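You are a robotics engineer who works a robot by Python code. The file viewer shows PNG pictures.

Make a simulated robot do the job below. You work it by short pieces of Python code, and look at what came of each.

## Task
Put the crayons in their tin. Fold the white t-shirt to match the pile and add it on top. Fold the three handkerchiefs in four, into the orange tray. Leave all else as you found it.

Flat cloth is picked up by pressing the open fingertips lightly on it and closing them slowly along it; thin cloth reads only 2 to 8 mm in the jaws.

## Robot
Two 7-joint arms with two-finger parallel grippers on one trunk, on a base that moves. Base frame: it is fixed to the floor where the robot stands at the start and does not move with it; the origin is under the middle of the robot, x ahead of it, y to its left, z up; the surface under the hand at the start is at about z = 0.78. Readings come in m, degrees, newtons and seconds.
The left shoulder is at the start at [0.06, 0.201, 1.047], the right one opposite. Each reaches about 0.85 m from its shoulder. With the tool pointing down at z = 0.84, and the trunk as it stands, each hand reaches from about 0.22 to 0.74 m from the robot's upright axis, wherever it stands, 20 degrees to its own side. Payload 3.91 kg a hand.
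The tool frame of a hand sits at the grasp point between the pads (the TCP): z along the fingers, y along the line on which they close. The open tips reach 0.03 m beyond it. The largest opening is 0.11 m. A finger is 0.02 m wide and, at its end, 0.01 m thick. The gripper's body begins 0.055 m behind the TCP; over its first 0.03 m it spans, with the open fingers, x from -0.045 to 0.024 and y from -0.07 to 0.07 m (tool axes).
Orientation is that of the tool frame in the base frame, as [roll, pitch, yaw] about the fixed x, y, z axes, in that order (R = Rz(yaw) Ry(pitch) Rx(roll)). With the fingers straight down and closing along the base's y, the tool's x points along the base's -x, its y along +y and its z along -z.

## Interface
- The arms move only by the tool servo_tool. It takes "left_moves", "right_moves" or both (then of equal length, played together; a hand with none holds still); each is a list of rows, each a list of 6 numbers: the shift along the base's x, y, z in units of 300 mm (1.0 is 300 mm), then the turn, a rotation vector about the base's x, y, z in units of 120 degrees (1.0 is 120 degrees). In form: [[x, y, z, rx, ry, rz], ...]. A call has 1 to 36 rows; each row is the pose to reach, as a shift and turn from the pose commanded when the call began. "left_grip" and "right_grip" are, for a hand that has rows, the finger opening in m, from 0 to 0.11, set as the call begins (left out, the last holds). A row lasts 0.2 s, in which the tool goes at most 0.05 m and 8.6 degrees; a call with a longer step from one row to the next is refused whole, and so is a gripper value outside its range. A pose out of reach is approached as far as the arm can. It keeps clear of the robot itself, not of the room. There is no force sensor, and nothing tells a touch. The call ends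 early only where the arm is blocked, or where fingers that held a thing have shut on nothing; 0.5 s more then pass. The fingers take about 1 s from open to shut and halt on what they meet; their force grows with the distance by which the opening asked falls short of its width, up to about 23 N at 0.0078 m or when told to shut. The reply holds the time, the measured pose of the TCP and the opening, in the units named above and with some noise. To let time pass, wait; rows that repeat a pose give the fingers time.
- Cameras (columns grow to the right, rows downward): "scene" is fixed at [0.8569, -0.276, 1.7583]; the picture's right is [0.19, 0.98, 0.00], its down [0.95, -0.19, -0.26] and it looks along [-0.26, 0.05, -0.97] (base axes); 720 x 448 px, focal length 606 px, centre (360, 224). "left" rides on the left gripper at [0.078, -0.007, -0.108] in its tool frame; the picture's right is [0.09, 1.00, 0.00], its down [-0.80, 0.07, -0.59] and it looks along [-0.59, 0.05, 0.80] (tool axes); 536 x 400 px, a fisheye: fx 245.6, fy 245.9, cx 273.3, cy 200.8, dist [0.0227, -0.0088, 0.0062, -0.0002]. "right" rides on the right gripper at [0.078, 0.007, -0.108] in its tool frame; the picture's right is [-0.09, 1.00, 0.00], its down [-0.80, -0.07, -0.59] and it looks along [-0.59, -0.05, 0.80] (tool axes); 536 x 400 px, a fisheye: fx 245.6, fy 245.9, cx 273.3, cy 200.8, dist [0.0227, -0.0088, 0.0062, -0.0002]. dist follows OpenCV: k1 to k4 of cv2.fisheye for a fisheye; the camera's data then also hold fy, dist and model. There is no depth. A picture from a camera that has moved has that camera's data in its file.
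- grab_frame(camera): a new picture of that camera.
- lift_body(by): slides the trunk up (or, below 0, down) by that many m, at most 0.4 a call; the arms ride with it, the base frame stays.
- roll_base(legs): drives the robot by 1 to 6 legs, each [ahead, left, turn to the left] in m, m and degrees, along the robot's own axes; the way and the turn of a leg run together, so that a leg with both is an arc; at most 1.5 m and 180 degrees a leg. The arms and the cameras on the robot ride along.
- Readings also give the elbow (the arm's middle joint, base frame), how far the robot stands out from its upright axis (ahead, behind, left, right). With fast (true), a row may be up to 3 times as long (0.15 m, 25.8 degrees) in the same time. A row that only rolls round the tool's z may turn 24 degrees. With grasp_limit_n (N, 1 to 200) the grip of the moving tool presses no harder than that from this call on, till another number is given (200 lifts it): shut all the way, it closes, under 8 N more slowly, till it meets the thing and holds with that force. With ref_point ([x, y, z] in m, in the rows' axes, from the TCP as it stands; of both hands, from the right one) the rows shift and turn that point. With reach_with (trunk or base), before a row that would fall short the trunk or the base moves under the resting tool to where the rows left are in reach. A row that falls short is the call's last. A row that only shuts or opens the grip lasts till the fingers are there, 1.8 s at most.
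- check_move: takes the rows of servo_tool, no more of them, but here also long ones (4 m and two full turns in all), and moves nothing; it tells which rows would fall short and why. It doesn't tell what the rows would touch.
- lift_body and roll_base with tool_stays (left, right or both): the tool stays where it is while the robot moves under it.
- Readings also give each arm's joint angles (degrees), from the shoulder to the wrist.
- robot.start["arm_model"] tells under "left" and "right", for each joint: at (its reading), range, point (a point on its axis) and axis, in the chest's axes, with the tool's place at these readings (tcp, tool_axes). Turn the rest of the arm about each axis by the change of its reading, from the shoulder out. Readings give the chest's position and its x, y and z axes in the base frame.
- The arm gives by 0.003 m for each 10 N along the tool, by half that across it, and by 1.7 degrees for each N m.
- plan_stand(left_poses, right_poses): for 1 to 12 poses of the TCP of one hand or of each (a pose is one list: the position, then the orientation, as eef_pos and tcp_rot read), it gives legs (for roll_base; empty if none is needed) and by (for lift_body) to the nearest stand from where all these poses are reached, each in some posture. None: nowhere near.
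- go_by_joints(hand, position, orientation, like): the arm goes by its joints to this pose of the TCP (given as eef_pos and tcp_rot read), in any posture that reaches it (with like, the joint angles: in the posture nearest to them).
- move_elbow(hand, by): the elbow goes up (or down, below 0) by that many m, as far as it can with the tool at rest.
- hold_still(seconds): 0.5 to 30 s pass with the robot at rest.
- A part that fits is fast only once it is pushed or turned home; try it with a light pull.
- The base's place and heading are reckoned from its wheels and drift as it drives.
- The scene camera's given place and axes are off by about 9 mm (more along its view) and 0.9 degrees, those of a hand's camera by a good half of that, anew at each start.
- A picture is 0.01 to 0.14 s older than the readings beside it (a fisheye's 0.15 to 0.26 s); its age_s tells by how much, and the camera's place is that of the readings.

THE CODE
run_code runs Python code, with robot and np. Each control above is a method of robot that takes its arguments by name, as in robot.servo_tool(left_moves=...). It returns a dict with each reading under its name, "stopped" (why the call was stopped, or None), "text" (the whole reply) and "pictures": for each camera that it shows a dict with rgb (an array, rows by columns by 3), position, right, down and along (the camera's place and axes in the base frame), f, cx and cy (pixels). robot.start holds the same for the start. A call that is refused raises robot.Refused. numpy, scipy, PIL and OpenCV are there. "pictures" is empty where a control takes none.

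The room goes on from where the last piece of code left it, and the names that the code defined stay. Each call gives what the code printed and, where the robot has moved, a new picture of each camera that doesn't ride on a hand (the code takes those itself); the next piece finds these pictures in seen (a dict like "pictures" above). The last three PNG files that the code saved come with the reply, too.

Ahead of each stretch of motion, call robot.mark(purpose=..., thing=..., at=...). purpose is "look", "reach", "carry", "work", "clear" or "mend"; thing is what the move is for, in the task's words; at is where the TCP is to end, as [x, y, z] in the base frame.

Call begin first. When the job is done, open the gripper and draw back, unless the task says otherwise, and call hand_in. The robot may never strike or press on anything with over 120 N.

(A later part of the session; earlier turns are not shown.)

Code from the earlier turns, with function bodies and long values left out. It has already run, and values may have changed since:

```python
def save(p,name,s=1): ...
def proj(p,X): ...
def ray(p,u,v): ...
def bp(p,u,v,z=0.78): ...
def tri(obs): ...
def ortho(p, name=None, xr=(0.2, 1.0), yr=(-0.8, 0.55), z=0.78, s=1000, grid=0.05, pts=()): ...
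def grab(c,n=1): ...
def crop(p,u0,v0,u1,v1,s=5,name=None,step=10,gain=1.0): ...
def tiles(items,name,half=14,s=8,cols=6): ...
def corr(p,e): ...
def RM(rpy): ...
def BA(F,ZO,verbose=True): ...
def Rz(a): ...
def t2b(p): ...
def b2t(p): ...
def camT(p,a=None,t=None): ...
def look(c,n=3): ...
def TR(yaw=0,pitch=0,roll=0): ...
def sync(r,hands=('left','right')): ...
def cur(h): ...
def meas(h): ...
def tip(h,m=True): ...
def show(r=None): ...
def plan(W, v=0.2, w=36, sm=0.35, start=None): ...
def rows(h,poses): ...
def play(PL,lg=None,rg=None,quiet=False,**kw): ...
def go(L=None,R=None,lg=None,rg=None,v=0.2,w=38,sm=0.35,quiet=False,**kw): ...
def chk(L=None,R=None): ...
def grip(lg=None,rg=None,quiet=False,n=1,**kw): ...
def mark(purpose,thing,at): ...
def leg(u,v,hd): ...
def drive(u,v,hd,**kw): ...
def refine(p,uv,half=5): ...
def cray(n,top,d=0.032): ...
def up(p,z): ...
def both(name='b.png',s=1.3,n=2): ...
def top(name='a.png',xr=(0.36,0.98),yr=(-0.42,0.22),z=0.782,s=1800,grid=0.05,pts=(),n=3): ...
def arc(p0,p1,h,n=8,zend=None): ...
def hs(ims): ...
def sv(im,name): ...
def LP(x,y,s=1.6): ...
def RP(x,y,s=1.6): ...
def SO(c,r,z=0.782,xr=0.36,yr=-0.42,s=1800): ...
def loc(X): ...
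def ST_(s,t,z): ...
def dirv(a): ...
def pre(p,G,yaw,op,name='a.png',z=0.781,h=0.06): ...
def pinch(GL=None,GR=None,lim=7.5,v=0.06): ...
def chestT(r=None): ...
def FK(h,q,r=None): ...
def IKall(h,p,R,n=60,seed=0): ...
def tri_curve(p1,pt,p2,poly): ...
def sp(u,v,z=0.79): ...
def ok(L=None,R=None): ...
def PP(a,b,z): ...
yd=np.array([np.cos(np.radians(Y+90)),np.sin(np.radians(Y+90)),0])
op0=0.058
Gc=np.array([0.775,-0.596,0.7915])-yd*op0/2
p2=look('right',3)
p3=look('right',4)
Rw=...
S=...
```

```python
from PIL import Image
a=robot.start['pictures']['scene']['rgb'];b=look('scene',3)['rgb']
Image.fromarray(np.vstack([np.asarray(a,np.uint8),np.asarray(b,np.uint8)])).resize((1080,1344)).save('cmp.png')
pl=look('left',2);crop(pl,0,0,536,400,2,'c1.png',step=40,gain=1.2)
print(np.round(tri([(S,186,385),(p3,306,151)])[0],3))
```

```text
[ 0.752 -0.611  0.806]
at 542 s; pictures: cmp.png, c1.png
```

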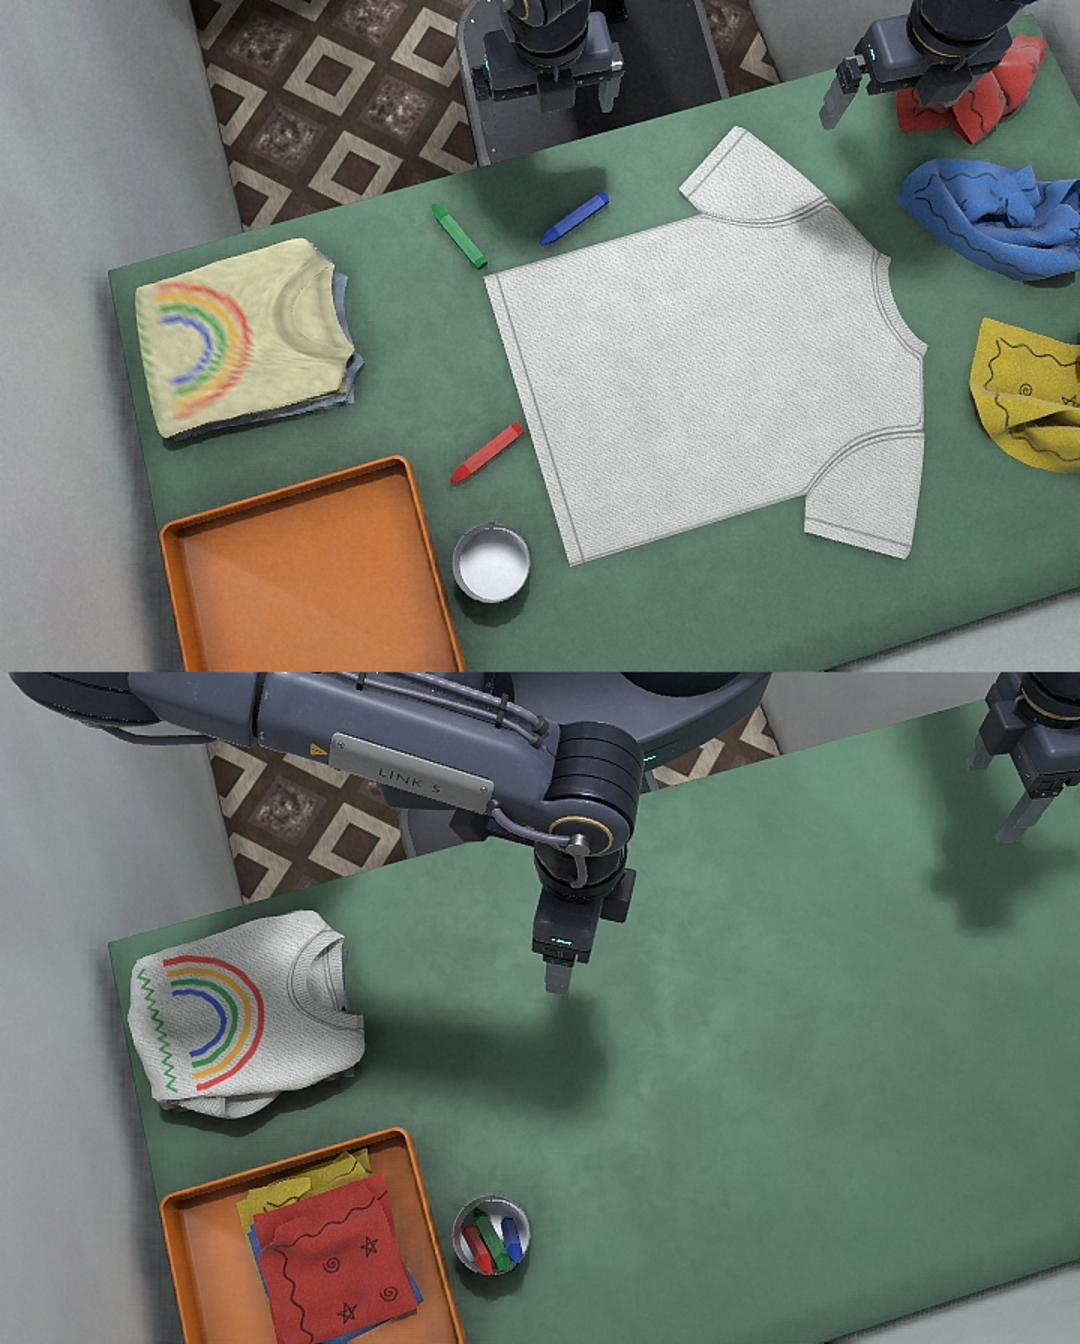

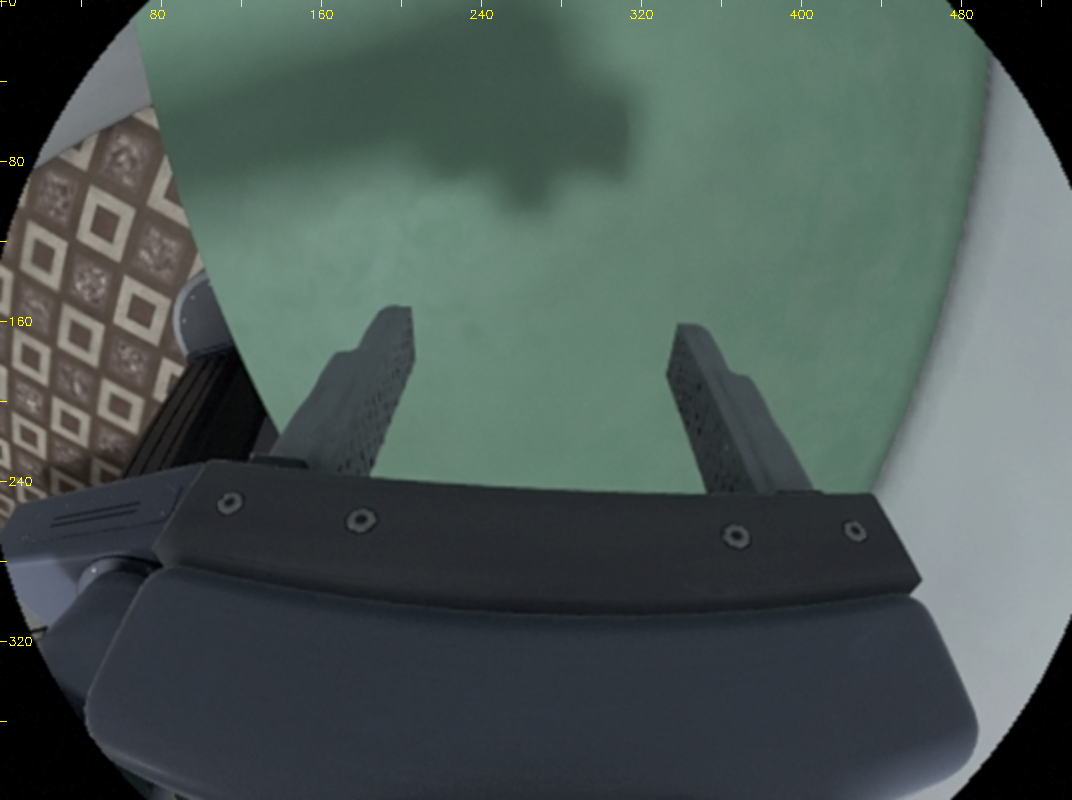

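Request:
hand_in()

```text
Handed in.
```

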